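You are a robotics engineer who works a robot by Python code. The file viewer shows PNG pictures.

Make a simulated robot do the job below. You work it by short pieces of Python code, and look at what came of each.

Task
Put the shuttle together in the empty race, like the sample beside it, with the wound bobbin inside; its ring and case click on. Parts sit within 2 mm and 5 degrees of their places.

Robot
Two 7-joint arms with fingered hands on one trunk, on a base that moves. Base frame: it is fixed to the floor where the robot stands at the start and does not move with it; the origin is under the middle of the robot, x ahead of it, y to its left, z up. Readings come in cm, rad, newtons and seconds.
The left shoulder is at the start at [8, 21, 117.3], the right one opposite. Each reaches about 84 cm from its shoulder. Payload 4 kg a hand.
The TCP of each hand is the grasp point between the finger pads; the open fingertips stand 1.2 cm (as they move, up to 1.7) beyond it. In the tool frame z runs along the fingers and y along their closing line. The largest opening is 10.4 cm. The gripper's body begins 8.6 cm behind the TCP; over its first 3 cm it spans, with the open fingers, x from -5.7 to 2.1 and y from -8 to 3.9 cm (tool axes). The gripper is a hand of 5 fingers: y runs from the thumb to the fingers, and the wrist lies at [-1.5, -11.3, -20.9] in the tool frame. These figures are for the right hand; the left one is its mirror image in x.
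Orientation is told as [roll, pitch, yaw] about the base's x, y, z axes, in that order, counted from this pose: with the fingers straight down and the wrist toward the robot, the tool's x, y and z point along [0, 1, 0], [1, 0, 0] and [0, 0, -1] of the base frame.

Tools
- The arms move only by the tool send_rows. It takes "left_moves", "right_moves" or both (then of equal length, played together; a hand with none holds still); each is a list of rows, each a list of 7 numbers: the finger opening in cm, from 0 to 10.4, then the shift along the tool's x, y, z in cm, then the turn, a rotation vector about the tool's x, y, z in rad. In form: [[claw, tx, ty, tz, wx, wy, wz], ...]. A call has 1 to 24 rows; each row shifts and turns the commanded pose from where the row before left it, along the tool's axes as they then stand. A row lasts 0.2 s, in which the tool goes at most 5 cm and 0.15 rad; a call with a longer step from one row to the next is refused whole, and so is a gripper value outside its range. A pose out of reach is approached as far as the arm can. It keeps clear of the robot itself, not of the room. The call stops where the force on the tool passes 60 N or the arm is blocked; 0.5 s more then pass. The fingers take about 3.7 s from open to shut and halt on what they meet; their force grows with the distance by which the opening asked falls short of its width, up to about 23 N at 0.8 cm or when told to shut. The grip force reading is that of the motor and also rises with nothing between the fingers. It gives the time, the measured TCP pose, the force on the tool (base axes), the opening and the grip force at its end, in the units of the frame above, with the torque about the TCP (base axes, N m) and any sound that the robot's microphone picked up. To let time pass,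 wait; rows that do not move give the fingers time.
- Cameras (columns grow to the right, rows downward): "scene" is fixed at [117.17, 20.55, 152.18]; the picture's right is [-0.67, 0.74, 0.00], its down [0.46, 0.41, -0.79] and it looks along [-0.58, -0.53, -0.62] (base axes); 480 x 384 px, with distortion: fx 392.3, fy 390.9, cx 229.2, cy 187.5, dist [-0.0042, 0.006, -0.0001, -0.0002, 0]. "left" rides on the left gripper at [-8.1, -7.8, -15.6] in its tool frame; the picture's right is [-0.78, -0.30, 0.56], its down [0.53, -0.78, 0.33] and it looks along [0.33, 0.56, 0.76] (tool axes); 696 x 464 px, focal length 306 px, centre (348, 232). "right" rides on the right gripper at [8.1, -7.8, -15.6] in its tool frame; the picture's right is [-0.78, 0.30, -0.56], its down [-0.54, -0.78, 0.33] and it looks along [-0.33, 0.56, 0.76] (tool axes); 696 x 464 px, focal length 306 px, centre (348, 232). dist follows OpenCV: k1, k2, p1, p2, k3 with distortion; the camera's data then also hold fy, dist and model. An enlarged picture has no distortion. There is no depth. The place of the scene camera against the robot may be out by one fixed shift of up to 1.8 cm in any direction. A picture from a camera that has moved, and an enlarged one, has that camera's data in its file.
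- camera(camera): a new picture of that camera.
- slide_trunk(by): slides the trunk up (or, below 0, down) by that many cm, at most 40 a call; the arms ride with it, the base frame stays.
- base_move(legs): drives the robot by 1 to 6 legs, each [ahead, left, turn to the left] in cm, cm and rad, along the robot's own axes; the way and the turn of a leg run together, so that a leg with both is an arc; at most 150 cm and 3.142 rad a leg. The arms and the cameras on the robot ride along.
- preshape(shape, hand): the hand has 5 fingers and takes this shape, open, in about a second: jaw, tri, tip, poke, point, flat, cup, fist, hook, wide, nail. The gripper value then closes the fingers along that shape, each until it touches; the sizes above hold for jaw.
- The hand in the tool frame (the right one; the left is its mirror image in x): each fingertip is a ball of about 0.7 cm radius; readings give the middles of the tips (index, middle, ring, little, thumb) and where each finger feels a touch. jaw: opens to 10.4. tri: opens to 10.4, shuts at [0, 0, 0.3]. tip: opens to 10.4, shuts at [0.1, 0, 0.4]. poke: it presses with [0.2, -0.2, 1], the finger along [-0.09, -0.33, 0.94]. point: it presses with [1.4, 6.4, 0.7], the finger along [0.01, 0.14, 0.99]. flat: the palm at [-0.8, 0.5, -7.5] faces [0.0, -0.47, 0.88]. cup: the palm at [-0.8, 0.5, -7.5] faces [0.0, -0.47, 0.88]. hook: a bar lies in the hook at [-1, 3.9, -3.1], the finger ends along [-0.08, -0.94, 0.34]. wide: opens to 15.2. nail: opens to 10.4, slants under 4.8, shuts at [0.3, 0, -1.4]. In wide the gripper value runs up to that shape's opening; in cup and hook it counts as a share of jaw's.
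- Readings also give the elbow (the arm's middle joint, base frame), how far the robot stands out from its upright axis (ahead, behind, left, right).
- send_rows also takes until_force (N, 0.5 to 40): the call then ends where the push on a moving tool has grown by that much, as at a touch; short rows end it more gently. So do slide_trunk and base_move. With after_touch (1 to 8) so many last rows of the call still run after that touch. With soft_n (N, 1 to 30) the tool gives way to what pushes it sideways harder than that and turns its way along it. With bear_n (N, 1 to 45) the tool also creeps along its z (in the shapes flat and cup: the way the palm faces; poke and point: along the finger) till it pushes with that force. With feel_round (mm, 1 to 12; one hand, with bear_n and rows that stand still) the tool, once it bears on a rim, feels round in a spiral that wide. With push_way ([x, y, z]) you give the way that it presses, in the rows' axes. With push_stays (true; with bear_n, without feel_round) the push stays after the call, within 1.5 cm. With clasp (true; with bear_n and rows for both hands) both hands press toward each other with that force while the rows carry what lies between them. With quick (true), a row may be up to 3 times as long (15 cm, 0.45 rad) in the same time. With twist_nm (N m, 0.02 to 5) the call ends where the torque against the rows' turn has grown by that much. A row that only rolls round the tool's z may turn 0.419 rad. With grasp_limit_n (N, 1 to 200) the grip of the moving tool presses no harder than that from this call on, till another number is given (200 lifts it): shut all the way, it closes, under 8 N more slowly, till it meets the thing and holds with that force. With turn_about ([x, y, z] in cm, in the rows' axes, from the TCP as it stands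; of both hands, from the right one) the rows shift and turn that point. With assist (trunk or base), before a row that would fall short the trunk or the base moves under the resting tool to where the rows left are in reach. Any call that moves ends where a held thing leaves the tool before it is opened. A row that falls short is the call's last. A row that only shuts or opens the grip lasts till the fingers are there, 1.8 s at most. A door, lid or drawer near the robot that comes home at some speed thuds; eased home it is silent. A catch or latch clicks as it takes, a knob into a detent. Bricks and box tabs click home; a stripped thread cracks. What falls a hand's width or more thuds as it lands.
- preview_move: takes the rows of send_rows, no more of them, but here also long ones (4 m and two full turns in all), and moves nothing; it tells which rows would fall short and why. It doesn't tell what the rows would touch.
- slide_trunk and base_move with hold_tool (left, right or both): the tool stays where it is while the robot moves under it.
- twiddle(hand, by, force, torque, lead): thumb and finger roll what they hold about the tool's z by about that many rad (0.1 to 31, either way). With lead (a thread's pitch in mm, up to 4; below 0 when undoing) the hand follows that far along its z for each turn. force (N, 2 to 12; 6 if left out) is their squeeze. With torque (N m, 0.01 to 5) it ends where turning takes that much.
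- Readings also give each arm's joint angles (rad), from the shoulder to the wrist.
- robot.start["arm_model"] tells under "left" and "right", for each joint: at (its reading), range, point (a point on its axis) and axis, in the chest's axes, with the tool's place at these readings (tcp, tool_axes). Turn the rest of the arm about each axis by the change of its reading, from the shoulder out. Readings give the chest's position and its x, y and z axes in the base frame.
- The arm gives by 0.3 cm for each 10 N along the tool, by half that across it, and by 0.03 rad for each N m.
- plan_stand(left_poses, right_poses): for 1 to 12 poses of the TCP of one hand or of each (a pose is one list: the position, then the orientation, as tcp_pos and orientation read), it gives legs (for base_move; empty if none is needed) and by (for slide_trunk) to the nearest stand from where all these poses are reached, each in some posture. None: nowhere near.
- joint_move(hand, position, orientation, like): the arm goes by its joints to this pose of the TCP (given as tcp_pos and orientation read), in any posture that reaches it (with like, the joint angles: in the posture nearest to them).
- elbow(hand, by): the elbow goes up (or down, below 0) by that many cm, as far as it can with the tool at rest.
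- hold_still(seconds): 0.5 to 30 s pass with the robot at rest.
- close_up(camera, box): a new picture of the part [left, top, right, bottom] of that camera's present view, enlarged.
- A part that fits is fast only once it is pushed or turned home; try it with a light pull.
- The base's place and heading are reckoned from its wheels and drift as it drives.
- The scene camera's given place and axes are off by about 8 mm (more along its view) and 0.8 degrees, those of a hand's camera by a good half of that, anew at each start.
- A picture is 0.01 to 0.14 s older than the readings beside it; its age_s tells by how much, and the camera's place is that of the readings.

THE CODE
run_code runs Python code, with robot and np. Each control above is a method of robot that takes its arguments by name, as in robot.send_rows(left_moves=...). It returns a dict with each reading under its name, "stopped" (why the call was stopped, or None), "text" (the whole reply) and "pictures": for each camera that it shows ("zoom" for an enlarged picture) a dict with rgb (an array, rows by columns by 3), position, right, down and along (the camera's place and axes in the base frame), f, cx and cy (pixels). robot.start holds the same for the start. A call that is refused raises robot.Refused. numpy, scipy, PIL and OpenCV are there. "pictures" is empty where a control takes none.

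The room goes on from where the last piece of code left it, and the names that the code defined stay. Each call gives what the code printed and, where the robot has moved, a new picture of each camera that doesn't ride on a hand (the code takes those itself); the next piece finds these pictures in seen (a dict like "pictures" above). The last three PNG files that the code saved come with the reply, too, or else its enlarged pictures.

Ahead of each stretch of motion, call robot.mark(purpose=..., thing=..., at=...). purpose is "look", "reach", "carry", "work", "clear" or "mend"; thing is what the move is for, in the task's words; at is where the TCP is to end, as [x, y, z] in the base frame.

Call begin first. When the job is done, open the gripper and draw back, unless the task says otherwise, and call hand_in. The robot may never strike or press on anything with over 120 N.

Request:
begin()

```text
The code runs in /workdir/runs/start0.
time: 0.0
left_tcp_pos: [42.5, -5.82, 117.43]
left_orientation: [0.003, 0.001, 0.0]
left_wrist_force: [-0.5, 0.8, 0.7]
left_wrist_torque: [0.03, 0.0, 0.01]
left_finger_gap: 10.38
left_grasp_force: 0.0
left_shape: jaw
left_fingertips: [[-0.55, 5.78, 0.2], [1.07, 5.91, 0.43], [2.83, 5.95, -0.01], [4.34, 5.64, -1.91], [-0.04, -5.92, 0.15]]
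left_joint angles: [-1.208, 1.442, 0.463, 1.555, -1.206, -2.012, -0.04]
left_elbow: [17.54, -6.83, 111.56]
right_tcp_pos: [35.75, -42.79, 112.22]
right_orientation: [0.003, 0.002, 0.0]
right_wrist_force: [-0.2, 0.1, 0.0]
right_wrist_torque: [-0.01, 0.0, 0.0]
right_finger_gap: 10.35
right_grasp_force: 0.1
right_shape: jaw
right_fingertips: [[0.63, 5.79, 0.26], [-1.1, 5.93, 0.42], [-2.76, 5.9, 0.03], [-4.25, 5.73, -1.87], [-0.01, -5.77, 0.13]]
right_joint angles: [1.428, 1.271, -0.515, 1.874, 1.347, -2.012, 0.119]
right_elbow: [11.08, -48.9, 106.61]
trunk travel left (down, up): [-54.8, 29.2]
robot x, y, heading: [0.12, 0.01, -0.006]
stands out: [50.1, 27.0, 29.1, 55.5]
chest position: [0.18, -0.2, 117.36]
chest axes: [[1.0, 0.0, -0.0018], [0.0, 1.0, 0.0021], [0.0018, -0.0021, 1.0]]
at 0 s; pictures: scene
```

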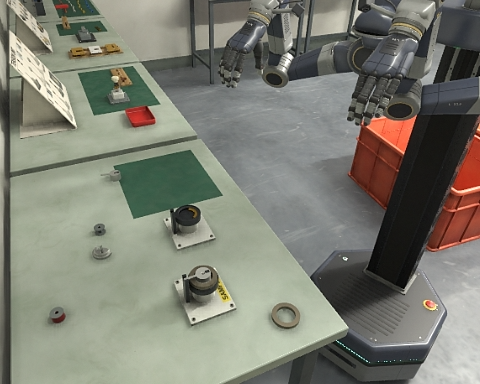

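```python
print(robot.start.keys())
print(robot.start['arm_model'])
p=robot.start['pictures']['scene']
print({k:v for k,v in p.items() if k!='rgb'})
from PIL import Image
def save(p,name,s=1):
    im=Image.fromarray(p['rgb'])
    if s!=1: im=im.resize((int(im.width*s),int(im.height*s)),Image.LANCZOS)
    im.save(name)
r=robot.close_up(camera='scene',box=[150,190,250,270]); z=r['pictures']['zoom']; print({k:v for k,v in z.items() if k!='rgb'}, z['rgb'].shape); save(z,'a.png')
r=robot.close_up(camera='scene',box=[160,255,250,327]); z=r['pictures']['zoom']; save(z,'b.png')
r=robot.close_up(camera='scene',box=[60,205,140,269]); z=r['pictures']['zoom']; save(z,'c.png')
```

```text
dict_keys(['stopped', 'text', 'time', 'left_tcp_pos', 'left_orientation', 'left_wrist_force', 'left_wrist_torque', 'left_finger_gap', 'left_grasp_force', 'left_shape', 'left_fingertips', 'left_joint angles', 'left_elbow', 'right_tcp_pos', 'right_orientation', 'right_wrist_force', 'right_wrist_torque', 'right_finger_gap', 'right_grasp_force', 'right_shape', 'right_fingertips', 'right_joint angles', 'right_elbow', 'trunk travel left (down, up)', 'robot x, y, heading', 'stands out', 'chest position', 'chest axes', 'pictures', 'arm_model'])
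{'left': {'at': [-1.20707, 1.44112, 0.46269, 1.55579, -1.2055, -2.01254, -0.03979], 'range': [[-1.8675, 1.8675], [-1.15192, 2.16421], [-2.56563, 2.56563], [0.03491, 2.56563], [-2.86234, 2.86234], [-2.00713, 2.00713], [-3.00197, 3.00197]], 'point': [[7.78, 21.26, 6.98], [7.79, 21.25, -0.02], [10.97, 12.9, -1.16], [17.47, -6.67, -5.6], [21.21, -4.44, 3.19], [30.63, -3.65, 21.27], [34.86, -3.67, 15.69]], 'axis': [[-0.0018, 0.0021, 1.0], [-0.9346, -0.3558, -0.0009], [-0.353, 0.927, 0.1267], [-0.8166, -0.3713, 0.4419], [-0.4619, -0.0387, -0.8861], [0.0315, -0.9991, 0.0272], [-0.6038, 0.0026, 0.7971]], 'slides': [False, False, False, False, False, False, False], 'tcp': [42.03, -5.22, 0.38], 'tool_axes': [[0.0002, 1.0, -0.0032], [1.0, -0.0002, 0.0025], [0.0025, -0.0032, -1.0]]}, 'right': {'at': [1.4282, 1.27112, -0.5147, 1.87501, 1.34827, -2.01254, 0.11781], 'range': [[-1.8675, 1.8675], [-1.15192, 2.16421], [-2.56563, 2.56563], [0.03491, 2.56563], [-2.86234, 2.86234], [-2.00713, 2.00713], [-3.00197, 3.00197]], 'point': [[7.78, -20.74, 7.07], [7.79, -20.75, 0.07], [9.02, -29.27, -2.57], [10.84, -48.78, -10.39], [14.66, -45.81, -1.86], [23.99, -43.58, 16.14], [28.22, -43.6, 10.56]], 'axis': [[0.0018, -0.0021, -1.0], [-0.9898, -0.1422, -0.0015], [0.1364, -0.9463, -0.293], [-0.8418, -0.2666, 0.4694], [0.4575, 0.1092, 0.8825], [0.0937, -0.9928, 0.0743], [0.6038, -0.0027, -0.7971]], 'slides': [False, False, False, False, False, False, False], 'tcp': [35.39, -42.15, -4.75], 'tool_axes': [[0.0, 1.0, -0.0033], [1.0, 0.0, 0.0025], [0.0025, -0.0033, -1.0]]}}
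{'position': array([117.17,  20.55, 152.18]), 'right': array([-0.6685,  0.7437,  0.    ]), 'down': array([ 0.4593,  0.4128, -0.7865]), 'along': array([-0.585 , -0.5258, -0.6175]), 'f': 392.3, 'cx': 229.2, 'cy': 187.5, 'fy': 390.9, 'dist': array([-0.0042,  0.006 , -0.0001, -0.0002,  0.    ]), 'model': 'radial', 'age_s': 0.089}
{'position': array([117.17,  20.55, 152.18]), 'right': array([-0.6685,  0.7437,  0.    ]), 'down': array([ 0.4593,  0.4128, -0.7865]), 'along': array([-0.585 , -0.5258, -0.6175]), 'f': 1875.2, 'cx': 379.6, 'cy': -12.2, 'age_s': 0.089} (384, 480, 3)
at 0 s; pictures: a.png, b.png, c.png
```

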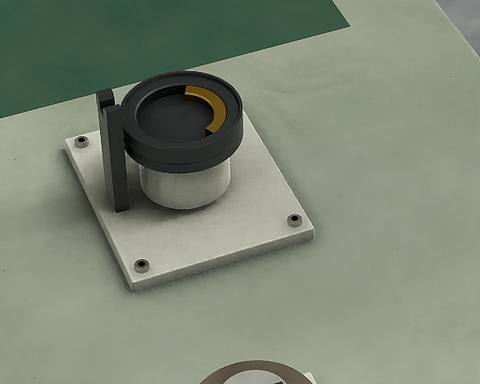

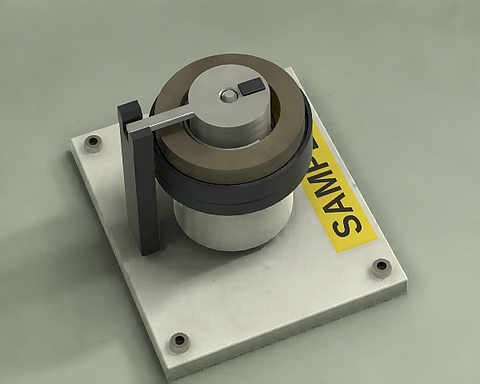

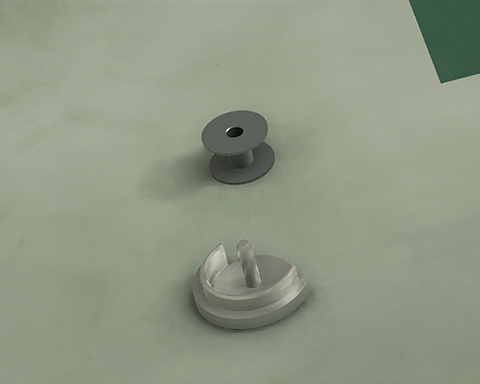

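```python
Z={}
def zoom(cam,box,name,s=2):
    r=robot.close_up(camera=cam,box=box); z=r['pictures']['zoom']; save(z,name+'.png',s); Z[name]=z; return z
zoom('scene',[75,145,155,209],'case')
zoom('scene',[20,285,100,349],'bob')
zoom('scene',[245,285,325,349],'ring')
for k in Z: print(k,Z[k]['f'],Z[k]['cx'],Z[k]['cy'])
```

```text
case 2344.6 922.6 255.1
bob 2344.6 1251.7 -585.4
ring 2338.6 -93.1 -583.4
at 0 s; pictures: case.png, bob.png, ring.png
```

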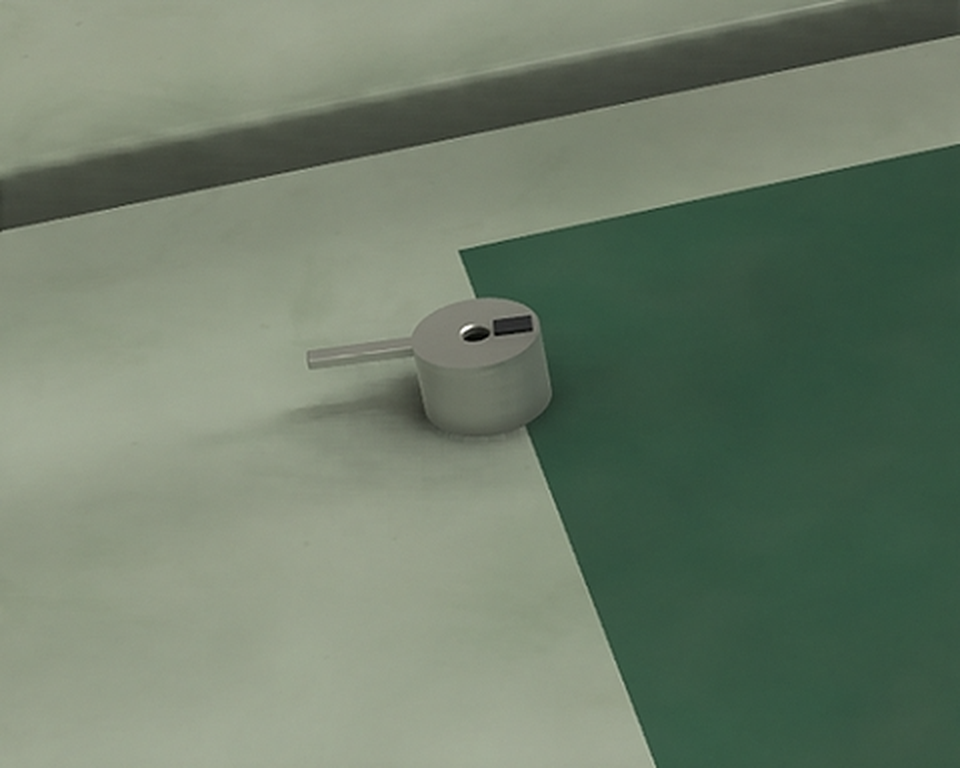

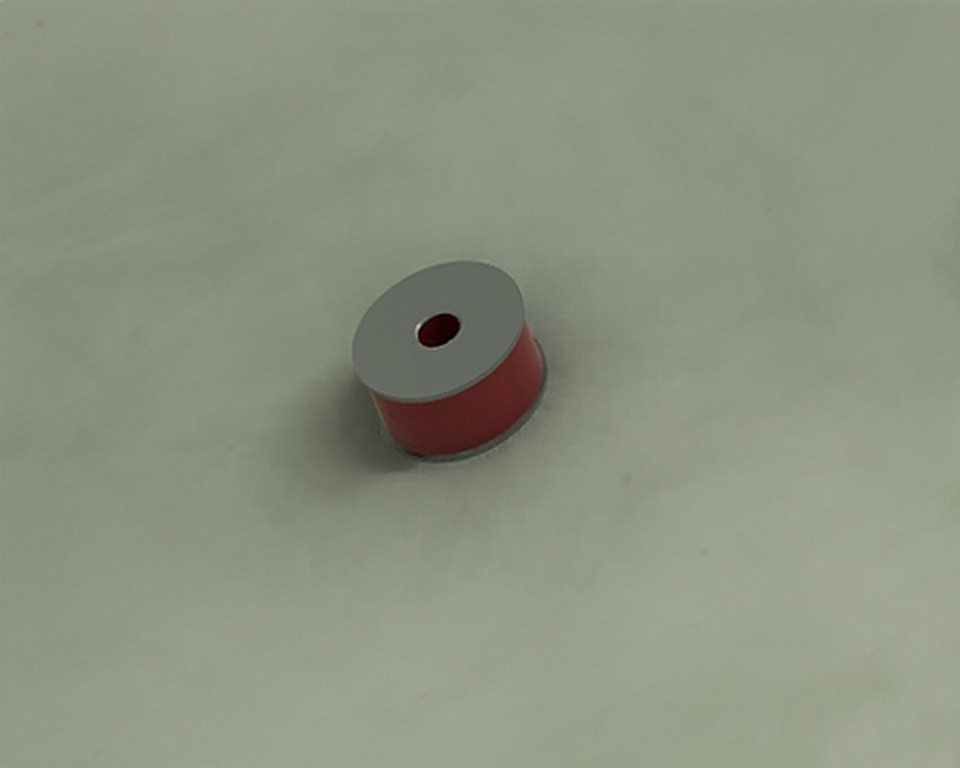

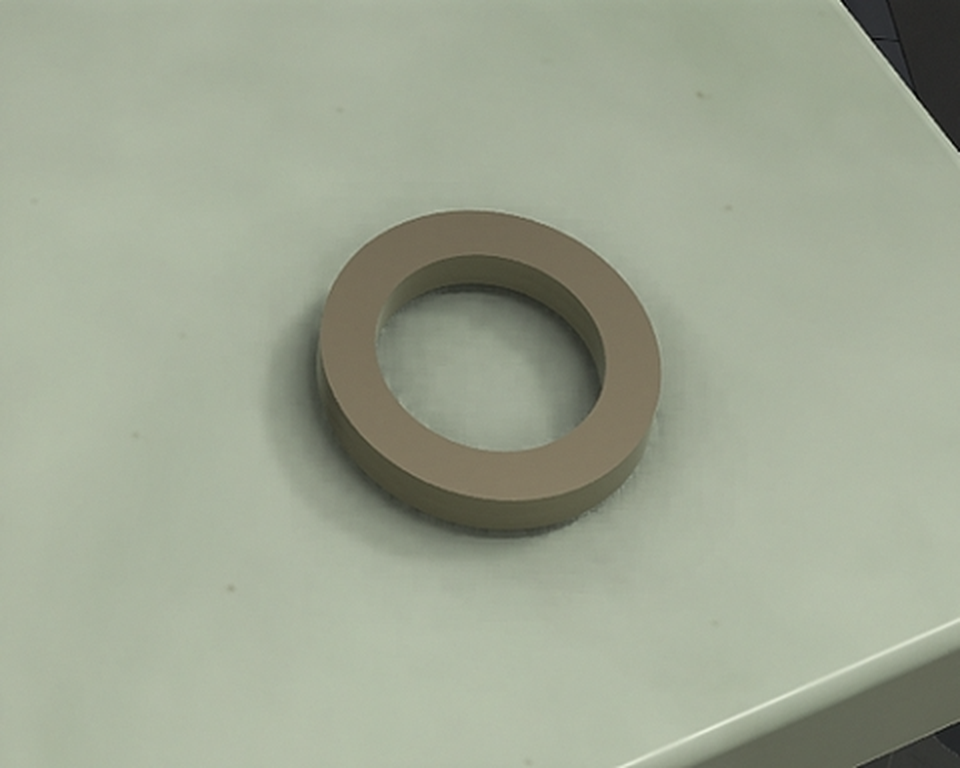

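```python
zoom('scene',[150,192,230,256],'race')
zoom('scene',[165,260,245,324],'sample')
zoom('scene',[60,212,140,276],'hook')
for k in Z: print(k,Z[k]['f'],Z[k]['cx'],Z[k]['cy'])
```

```text
case 2344.6 922.6 255.1
bob 2344.6 1251.7 -585.4
ring 2338.6 -93.1 -583.4
race 2344.6 474.1 -27.3
sample 2341.6 384.4 -434.3
hook 2344.6 1012.1 -147.1
at 0 s; pictures: race.png, sample.png, hook.png
```

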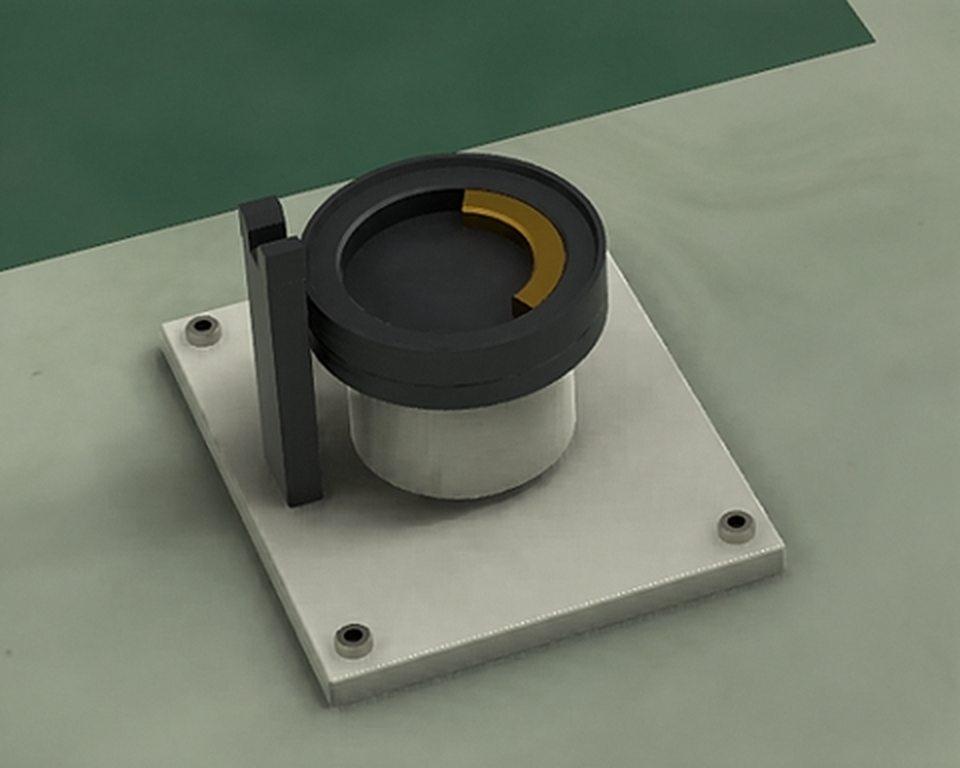

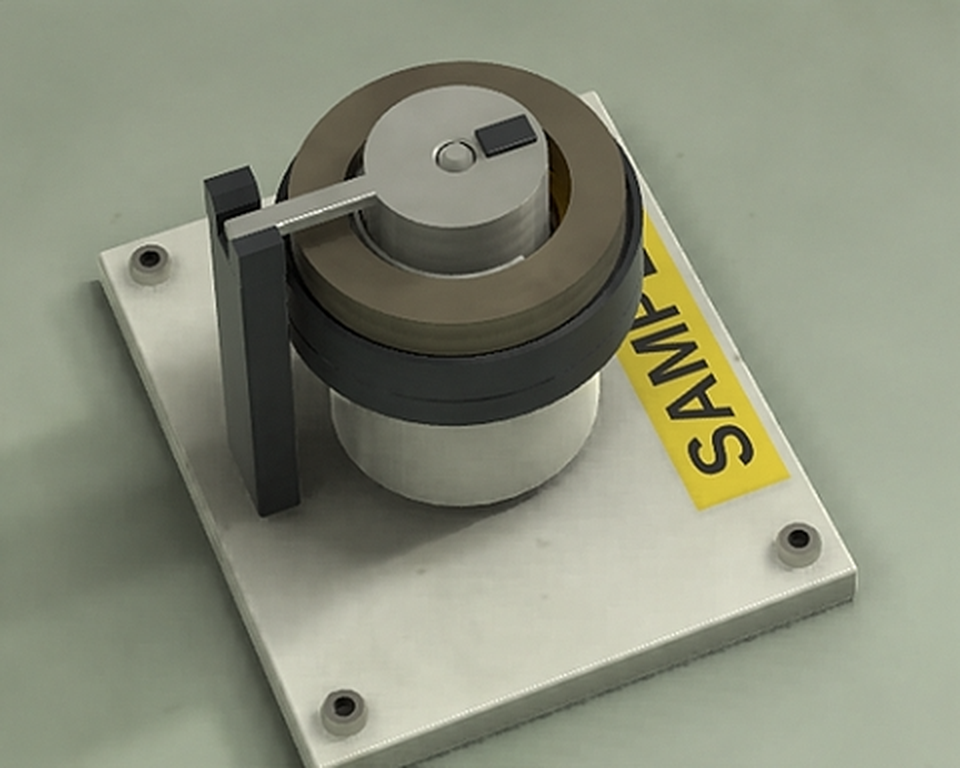

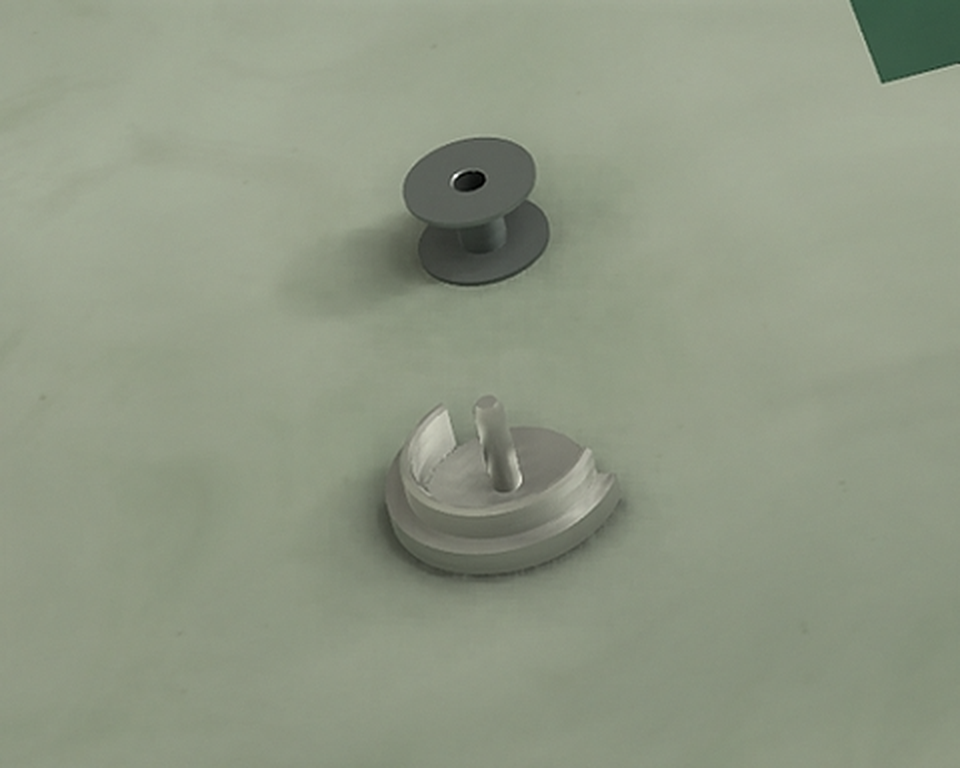

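```python
P={}
def cam(c,name,s=1.5):
    r=robot.camera(camera=c); p=r['pictures'][c]; save(p,name+'.png',s); P[name]=p; return p
cam('left','L0');cam('right','R0');cam('scene','S0',2.5)
for k in P: print(k,{a:b for a,b in P[k].items() if a!='rgb'})
```

```text
L0 {'position': array([ 34.71, -13.78, 132.96]), 'right': array([-0.2962, -0.7749, -0.5584]), 'down': array([-0.7774,  0.5353, -0.3304]), 'along': array([ 0.5548,  0.3362, -0.761 ]), 'f': 305.6, 'cx': 348.0, 'cy': 232.0, 'age_s': 0.02}
R0 {'position': array([ 28.08, -34.49, 127.69]), 'right': array([ 0.2965, -0.7766,  0.5558]), 'down': array([-0.7772, -0.5344, -0.3322]), 'along': array([ 0.5551, -0.3334, -0.762 ]), 'f': 305.6, 'cx': 348.0, 'cy': 232.0, 'age_s': 0.022}
S0 {'position': array([117.17,  20.55, 152.18]), 'right': array([-0.6685,  0.7437,  0.    ]), 'down': array([ 0.4593,  0.4128, -0.7865]), 'along': array([-0.585 , -0.5258, -0.6175]), 'f': 392.3, 'cx': 229.2, 'cy': 187.5, 'fy': 390.9, 'dist': array([-0.0042,  0.006 , -0.0001, -0.0002,  0.    ]), 'model': 'radial', 'age_s': 0.089}
at 0 s; pictures: L0.png, R0.png, S0.png
```

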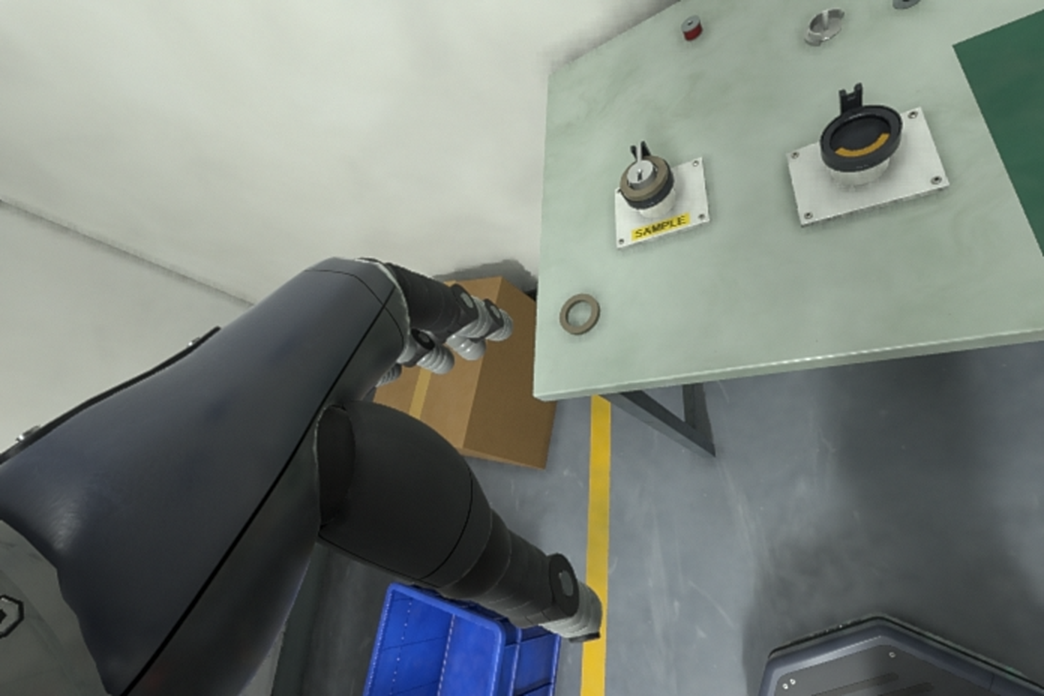

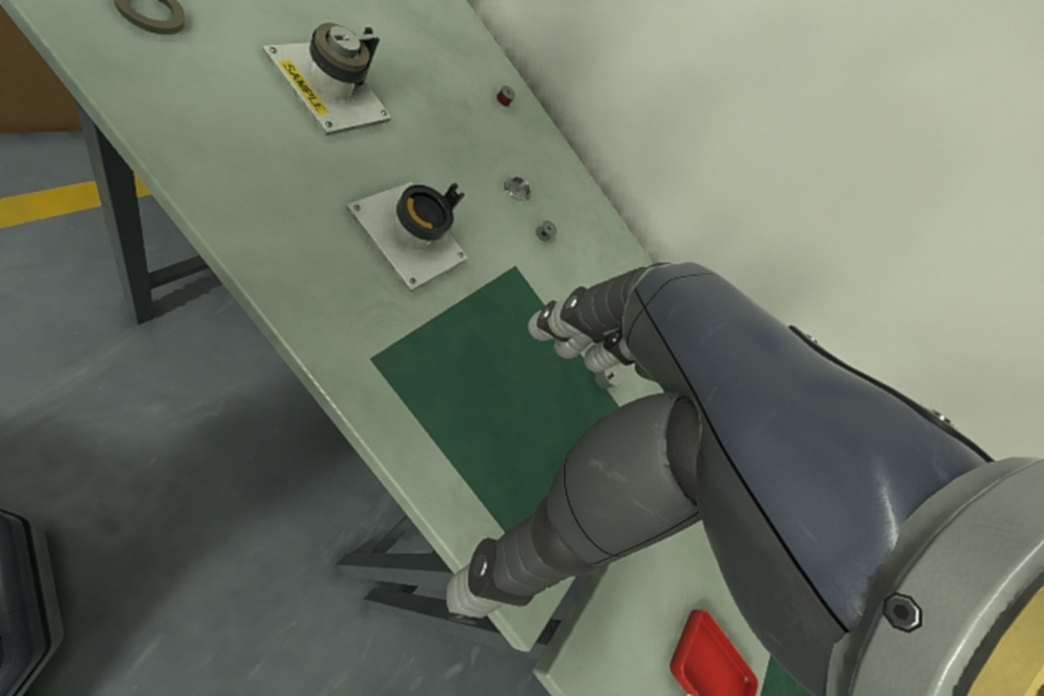

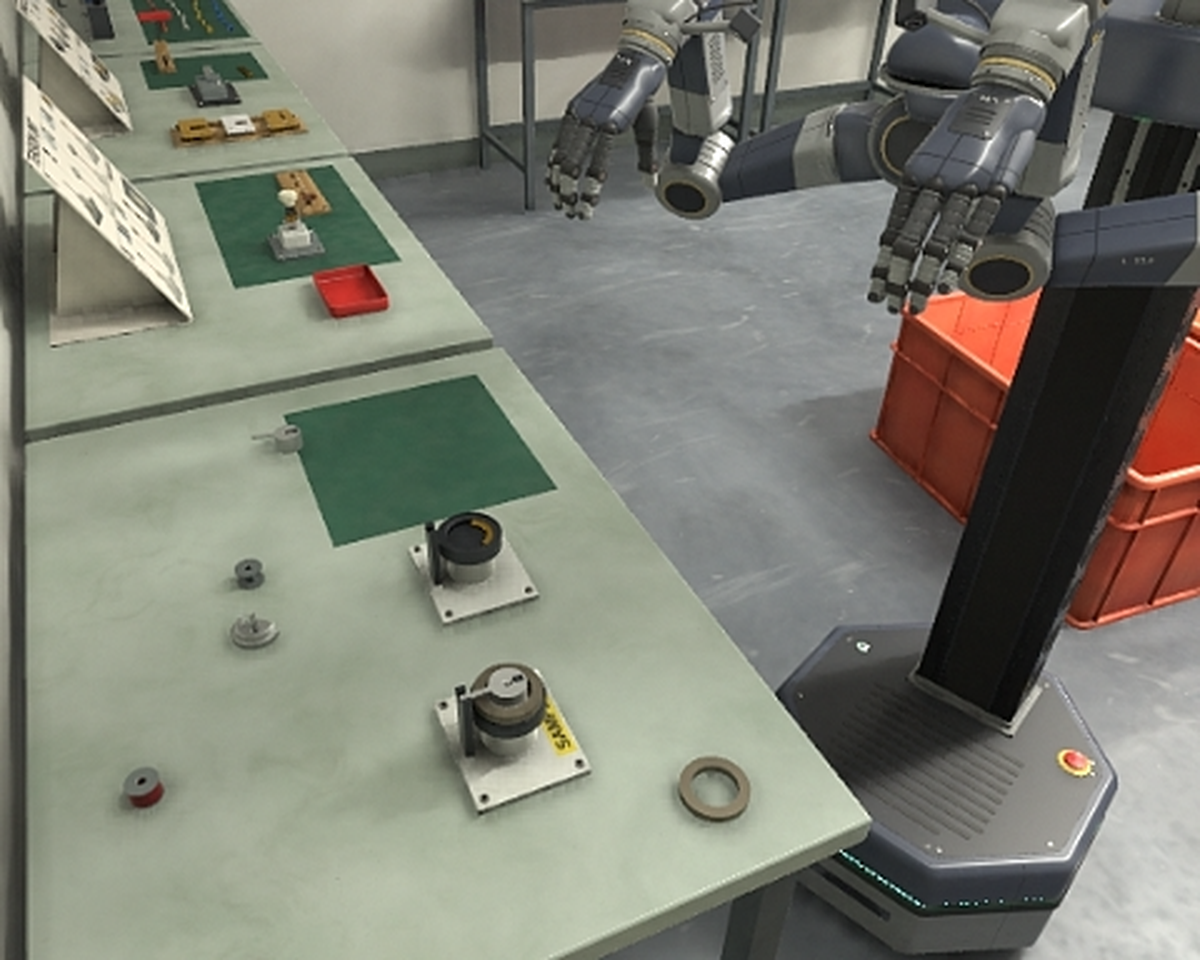

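```python
zoom('left',[510,45,675,155],'Lrace',1.5)
zoom('left',[380,85,506,169],'Lsample',1.5)
zoom('left',[500,0,616,77],'Lhook',1.5)
for k in Z: print(k,Z[k]['f'],Z[k]['cx'],Z[k]['cy'],Z[k]['rgb'].shape)
```

```text
case 2344.6 922.6 255.1 (384, 480, 3)
bob 2344.6 1251.7 -585.4 (384, 480, 3)
ring 2338.6 -93.1 -583.4 (384, 480, 3)
race 2344.6 474.1 -27.3 (384, 480, 3)
sample 2341.6 384.4 -434.3 (384, 480, 3)
hook 2344.6 1012.1 -147.1 (384, 480, 3)
Lrace 1289.2 -683.3 788.8 (464, 696, 3)
Lsample 1688.2 -176.8 812.0 (464, 696, 3)
Lhook 1833.7 -912.0 1392.0 (464, 696, 3)
at 0 s; pictures: Lrace.png, Lsample.png, Lhook.png
```

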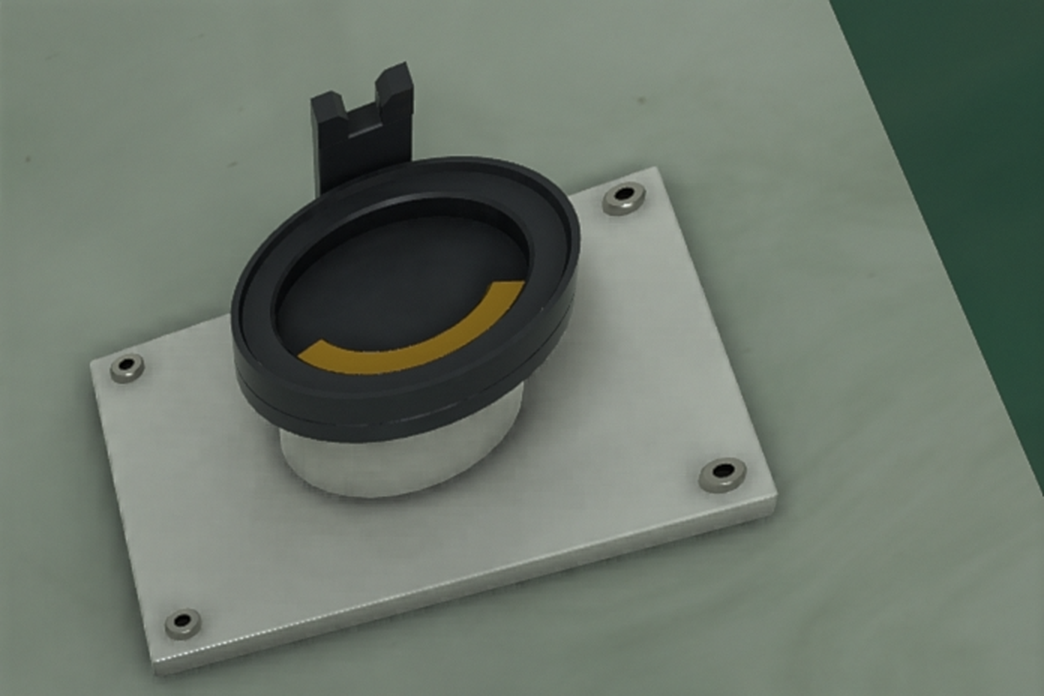

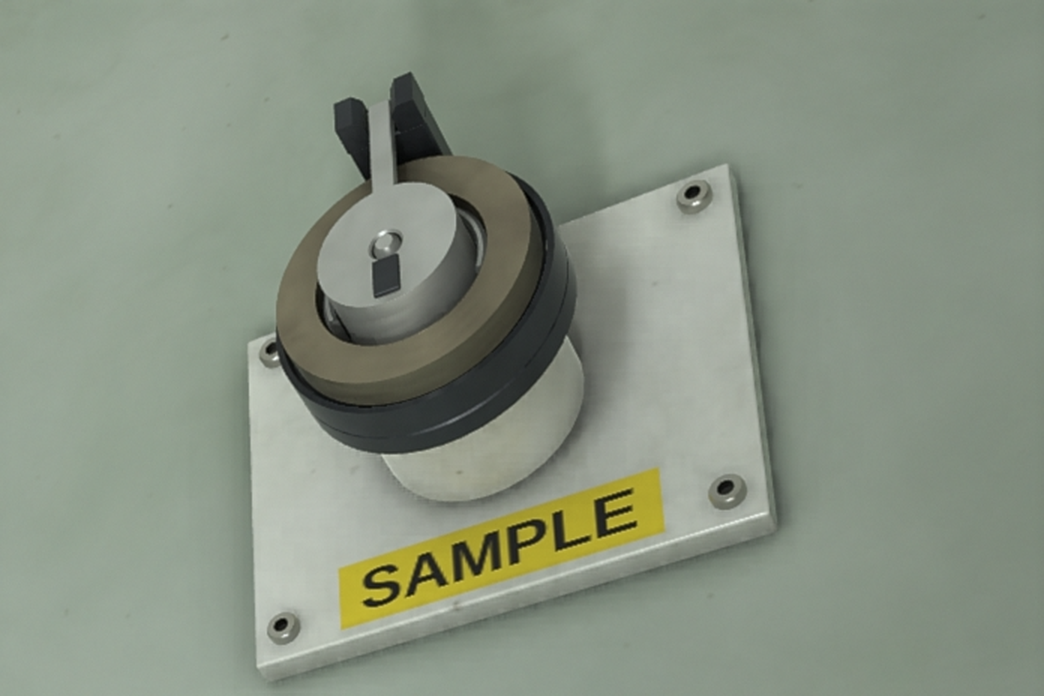

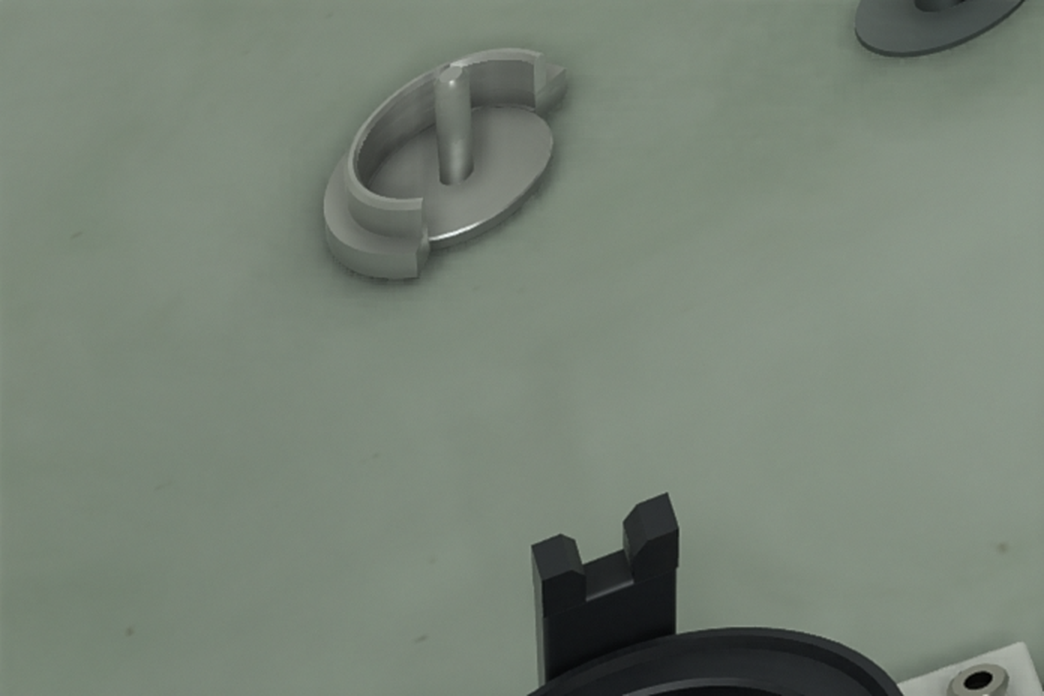

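```python
zoom('right',[215,113,341,197],'Rrace',1.5)
zoom('right',[160,8,286,92],'Rsample',1.5)
zoom('right',[295,95,411,172],'Rhook',1.5)
```

```text
at 0 s; pictures: Rrace.png, Rsample.png, Rhook.png
```

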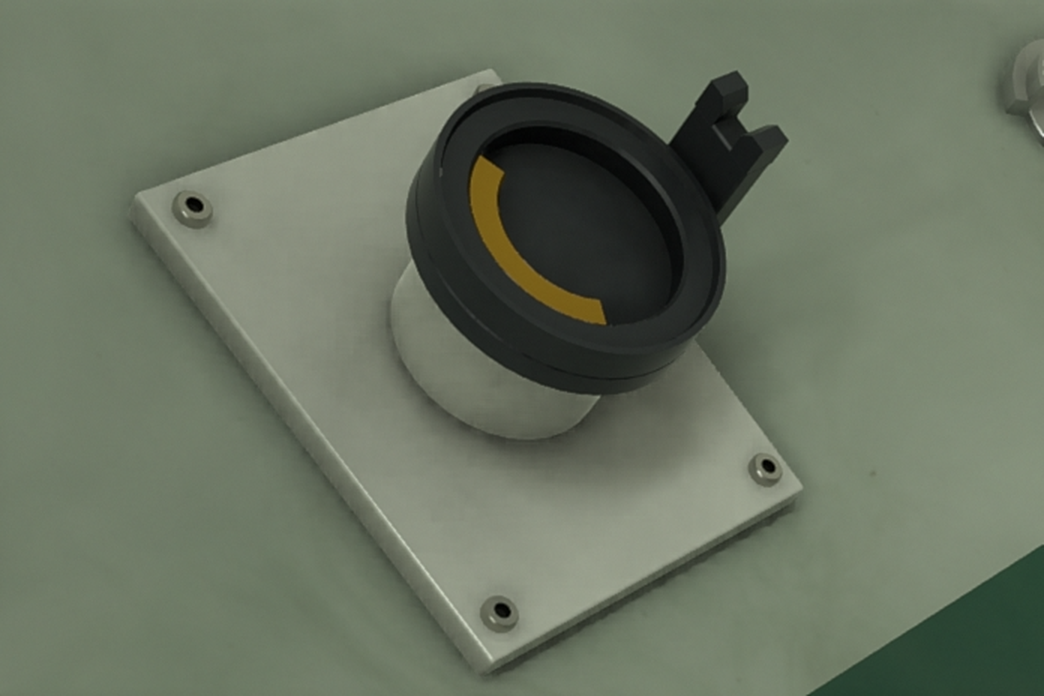

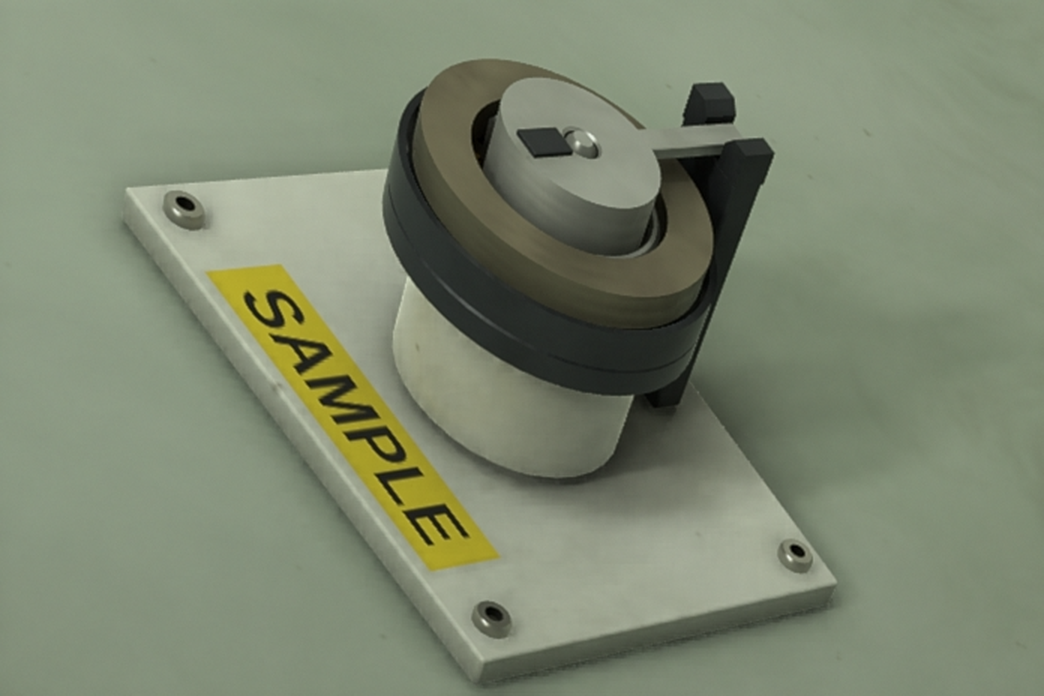

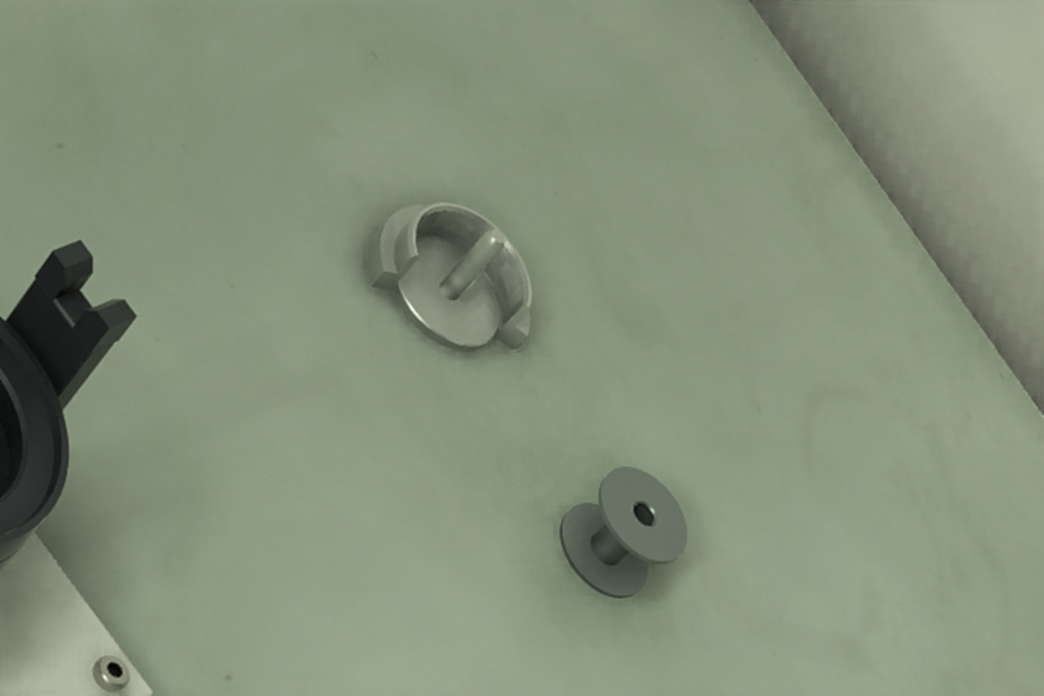

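```python
def ray(p,u,v,s=1):
    u=(u+0.5)/s-0.5 if False else u/s; v=v/s
    d=np.array(p['along'])+np.array(p['right'])*(u-p['cx'])/p['f']+np.array(p['down'])*(v-p['cy'])/p.get('fy',p['f'])
    return np.array(p['position'],float),d/np.linalg.norm(d)
def tri(rs):
    A=np.zeros((3,3));b=np.zeros(3)
    for o,d in rs:
        M=np.eye(3)-np.outer(d,d);A+=M;b+=M@o
    x=np.linalg.solve(A,b)
    return x,[round(float(np.linalg.norm(np.cross(x-o,d))),2) for o,d in rs]
def onz(r,z):
    o,d=r; return o+d*(z-o[2])/d[2]
np.set_printoptions(precision=3,suppress=True,linewidth=150)
SC={k:(2 if k[0] not in 'LR' else 1.5) for k in Z}
obs={'rA':[('Lrace',182,621),('Rrace',194,205),('race',736,521)],
'rB':[('Lrace',723,470),('Rrace',502,610)],
'rC':[('Lrace',625,193),('Rrace',768,466),('race',202,325)],
'rD':[('Lrace',126,364),('race',352,635)],
'sA':[('Lsample',282,624),('Rsample',185,205),('sample',798,539)],
'sB':[('Lsample',726,488),('Rsample',493,614)],
'sC':[('Lsample',692,192),('Rsample',797,551),('sample',149,259)],
'sD':[('Lsample',270,351),('sample',343,707)],
'post':[('Lhook',451,72),('Rhook',496,237),('hook',486,402)],
'spost':[('Lsample',385,242),('Rsample',583,141),('sample',454,151)],
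'ebob':[('Rhook',644,513),('hook',468,180)],
}
for k,o in obs.items():
    print(k,tri([ray(Z[n],u,v,SC[n]) for n,u,v in o]), 'hands only', tri([ray(Z[n],u,v,SC[n]) for n,u,v in o[:2]]))
zoom('left',[410,0,526,77],'Lbob',1.5)
zoom('left',[330,172,446,249],'Lring',1.5)
zoom('right',[280,25,396,102],'Rbob',1.5)
```

```text
rA (array([ 66.398, -29.547,  80.146]), [0.56, 1.16, 1.27]) hands only (array([ 64.165, -28.76 ,  82.762]), [0.06, 0.06])
rB (array([ 59.628, -38.169,  83.297]), [0.01, 0.01]) hands only (array([ 59.628, -38.169,  83.297]), [0.01, 0.01])
rC (array([ 70.083, -43.144,  80.056]), [0.73, 1.12, 0.94]) hands only (array([ 67.102, -41.505,  83.452]), [0.05, 0.05])
rD (array([ 74.516, -33.977,  79.825]), [0.58, 0.58]) hands only (array([ 74.516, -33.977,  79.825]), [0.58, 0.58])
sA (array([ 78.761, -11.268,  80.688]), [0.38, 1.18, 1.54]) hands only (array([ 77.087, -10.958,  81.963]), [0.26, 0.26])
sB (array([ 72.407, -20.647,  82.423]), [0.16, 0.16]) hands only (array([ 72.407, -20.647,  82.423]), [0.16, 0.16])
sC (array([ 82.499, -24.656,  80.609]), [0.34, 1.17, 1.32]) hands only (array([ 79.972, -24.102,  82.587]), [0.22, 0.22])
sD (array([ 87.045, -15.33 ,  80.689]), [0.9, 0.9]) hands only (array([ 87.045, -15.33 ,  80.689]), [0.9, 0.9])
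post (array([ 88.496, -46.012,  82.08 ]), [0.63, 1.13, 0.9]) hands only (array([ 84.575, -44.305,  85.001]), [0.21, 0.21])
spost (array([ 80.605, -17.938,  87.476]), [0.25, 1.18, 1.38]) hands only (array([ 78.495, -17.583,  88.88 ]), [0.28, 0.28])
ebob (array([ 85.003, -52.594,  81.396]), [0.78, 0.78]) hands only (array([ 85.003, -52.594,  81.396]), [0.78, 0.78])
at 0 s; pictures: Lbob.png, Lring.png, Rbob.png
```

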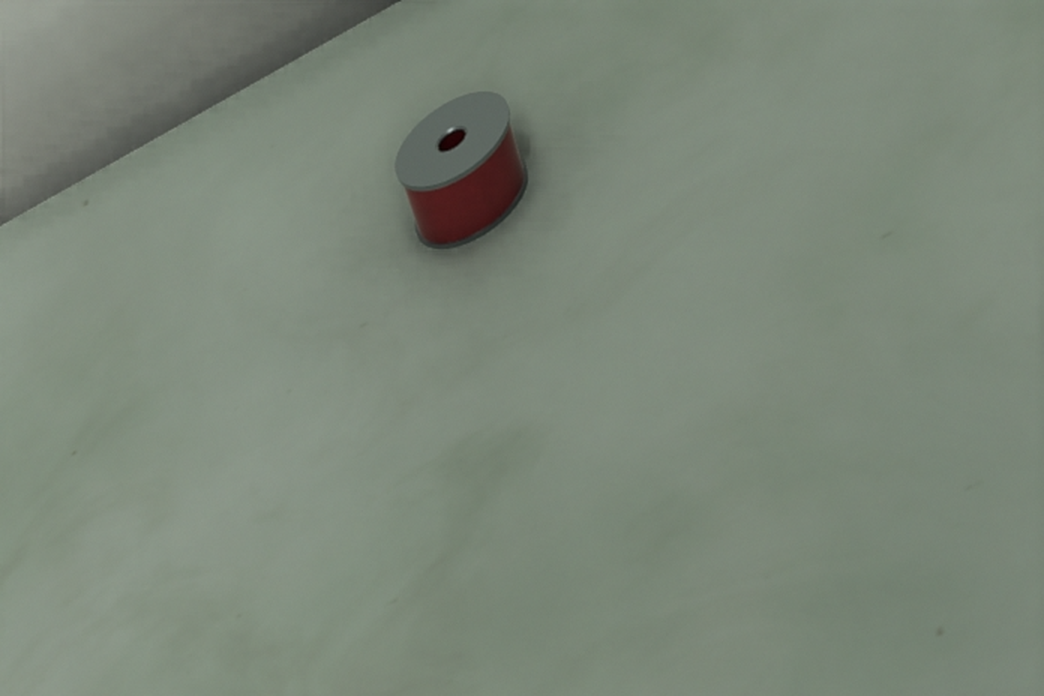

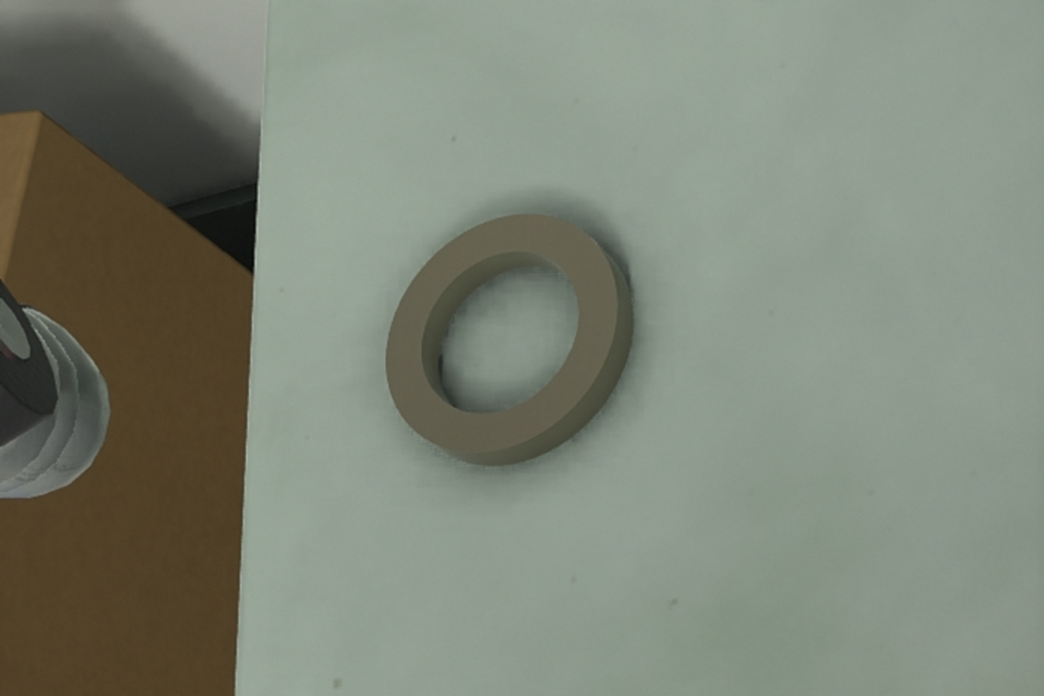

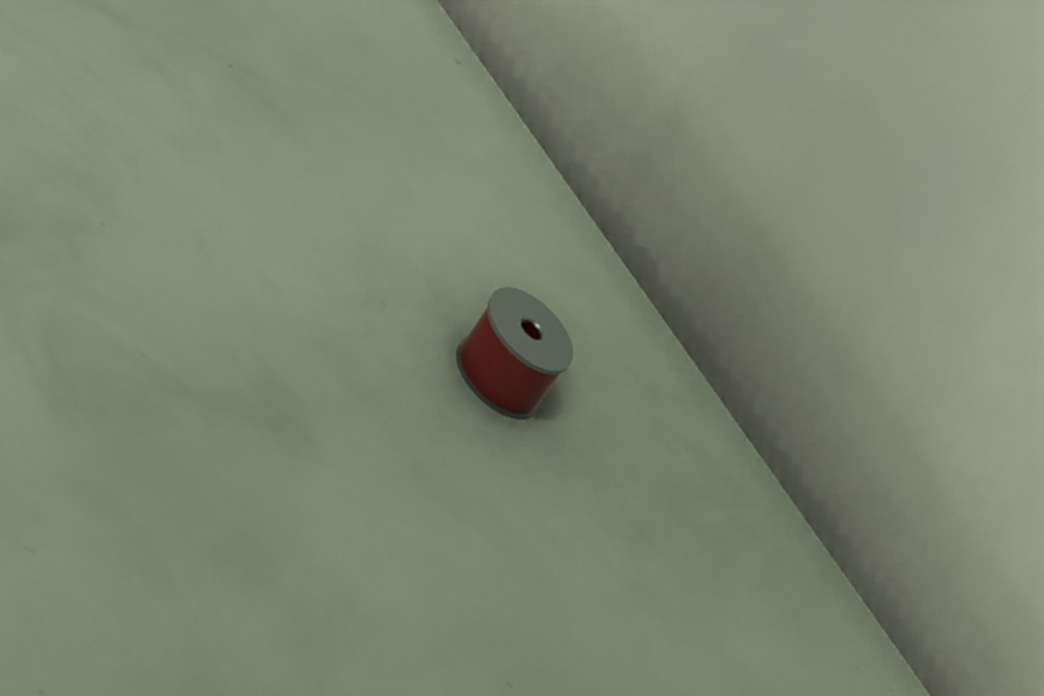

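```python
from scipy.spatial.transform import Rotation as Rot
from scipy.optimize import least_squares
import cv2
for k in Z: SC.setdefault(k,1.5)
obs['bob']=[('Lbob',452,139),('Rbob',531,328),('bob',438,330)]
obs['ring']=[('Lring',501,332),('ring',491,353)]
obs['case']=[('case',474,333)]
def camof(n): return {'L':'left','R':'right'}.get(n[0],'scene')
CAL={'scene':np.zeros(6),'left':np.zeros(6),'right':np.zeros(6)}
def corr(p,c):
    R=np.array([p['right'],p['down'],p['along']],float).T
    U,_,Vt=np.linalg.svd(R);R=U@Vt
    return np.array(p['position'])+R@c[:3], R@Rot.from_rotvec(c[3:]).as_matrix()
def proj(p,c,X):
    o,R=corr(p,c); q=(np.atleast_2d(X)-o)@R
    return np.stack([q[:,0]/q[:,2]*p['f']+p['cx'],q[:,1]/q[:,2]*p.get('fy',p['f'])+p['cy']],1)
names=[k for k in obs if len(obs[k])>1]
X0=np.array([tri([ray(Z[n],u,v,SC[n]) for n,u,v in obs[k]])[0] for k in names])
def res(x):
    cal={'scene':x[:6],'left':x[6:12],'right':x[12:18]}; zb=x[18]; X=x[19:].reshape(-1,3); r=[]
    for k,Xk in zip(names,X):
        for n,u,v in obs[k]:
            r+=list((proj(Z[n],cal[camof(n)],Xk)[0]-np.array([u,v])/SC[n])/0.8)
        if len(k)==2: r.append((Xk[2]-zb)/0.01)
    r+=list(cal['scene']/[1.1,1.1,1.3,.01,.01,.01])
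    for c in('left','right'): r+=list(cal[c]/[.3,.3,.4,.006,.006,.006])
    return np.array(r)
s=least_squares(res,np.r_[np.zeros(18),80.5,X0.ravel()])
print(s.cost,s.x[:18].reshape(3,6),s.x[18])
cov=np.linalg.inv(s.jac.T@s.jac); print(np.sqrt(np.diag(cov))[:22])
XP=dict(zip(names,s.x[19:].reshape(-1,3)))
for k in XP: print(k,XP[k])
CAL={'scene':s.x[:6],'left':s.x[6:12],'right':s.x[12:18]}
for a,b in [('rA','rB'),('rD','rC'),('rA','rD'),('rB','rC'),('sA','sB'),('sD','sC'),('sA','sD'),('sB','sC'),('rA','sA')]:
    d=XP[b]-XP[a];print(a,b,np.linalg.norm(d),np.degrees(np.arctan2(d[1],d[0])))
```

```text
14.676874709610757 [[ 1.992  0.74   0.112  0.027  0.009 -0.006]
 [ 0.081 -0.089  0.59   0.001 -0.001 -0.006]
 [ 0.232  0.084 -0.499  0.002  0.     0.011]] 82.68436706425416
[0.5   0.548 0.956 0.002 0.004 0.003 0.24  0.221 0.277 0.003 0.003 0.003 0.236 0.251 0.269 0.003 0.003 0.003 0.607 0.426 0.277 0.607]
rA [ 64.703 -28.672  82.684]
rB [ 60.422 -38.278  82.685]
rC [ 68.156 -41.759  82.684]
rD [ 72.451 -32.149  82.684]
sA [ 77.038 -10.982  82.684]
sB [ 72.747 -20.549  82.685]
sC [ 80.494 -24.026  82.684]
sD [ 84.77  -14.393  82.685]
post [ 86.178 -44.751  84.159]
spost [ 78.753 -17.514  89.218]
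ebob [ 82.332 -51.486  83.41 ]
bob [102.673 -35.706  83.376]
ring [71.171 -1.24  82.476]
rA rB 10.516267549573351 -114.02232939394457
rD rC 10.525511213322025 -114.0827503459161
rA rD 8.492516050479004 -24.168275991210393
rB rC 8.48144512434697 -24.230872095133858
sA sB 10.485346123537918 -114.15714474322054
sD sC 10.540307924331657 -113.93710918972646
sA sD 8.451303279923282 -23.80500642919192
sB sC 8.491622395206385 -24.177001796398635
rA sA 21.566451265316694 55.1140138254359
at 0 s; pictures: none, as the robot has not moved
```

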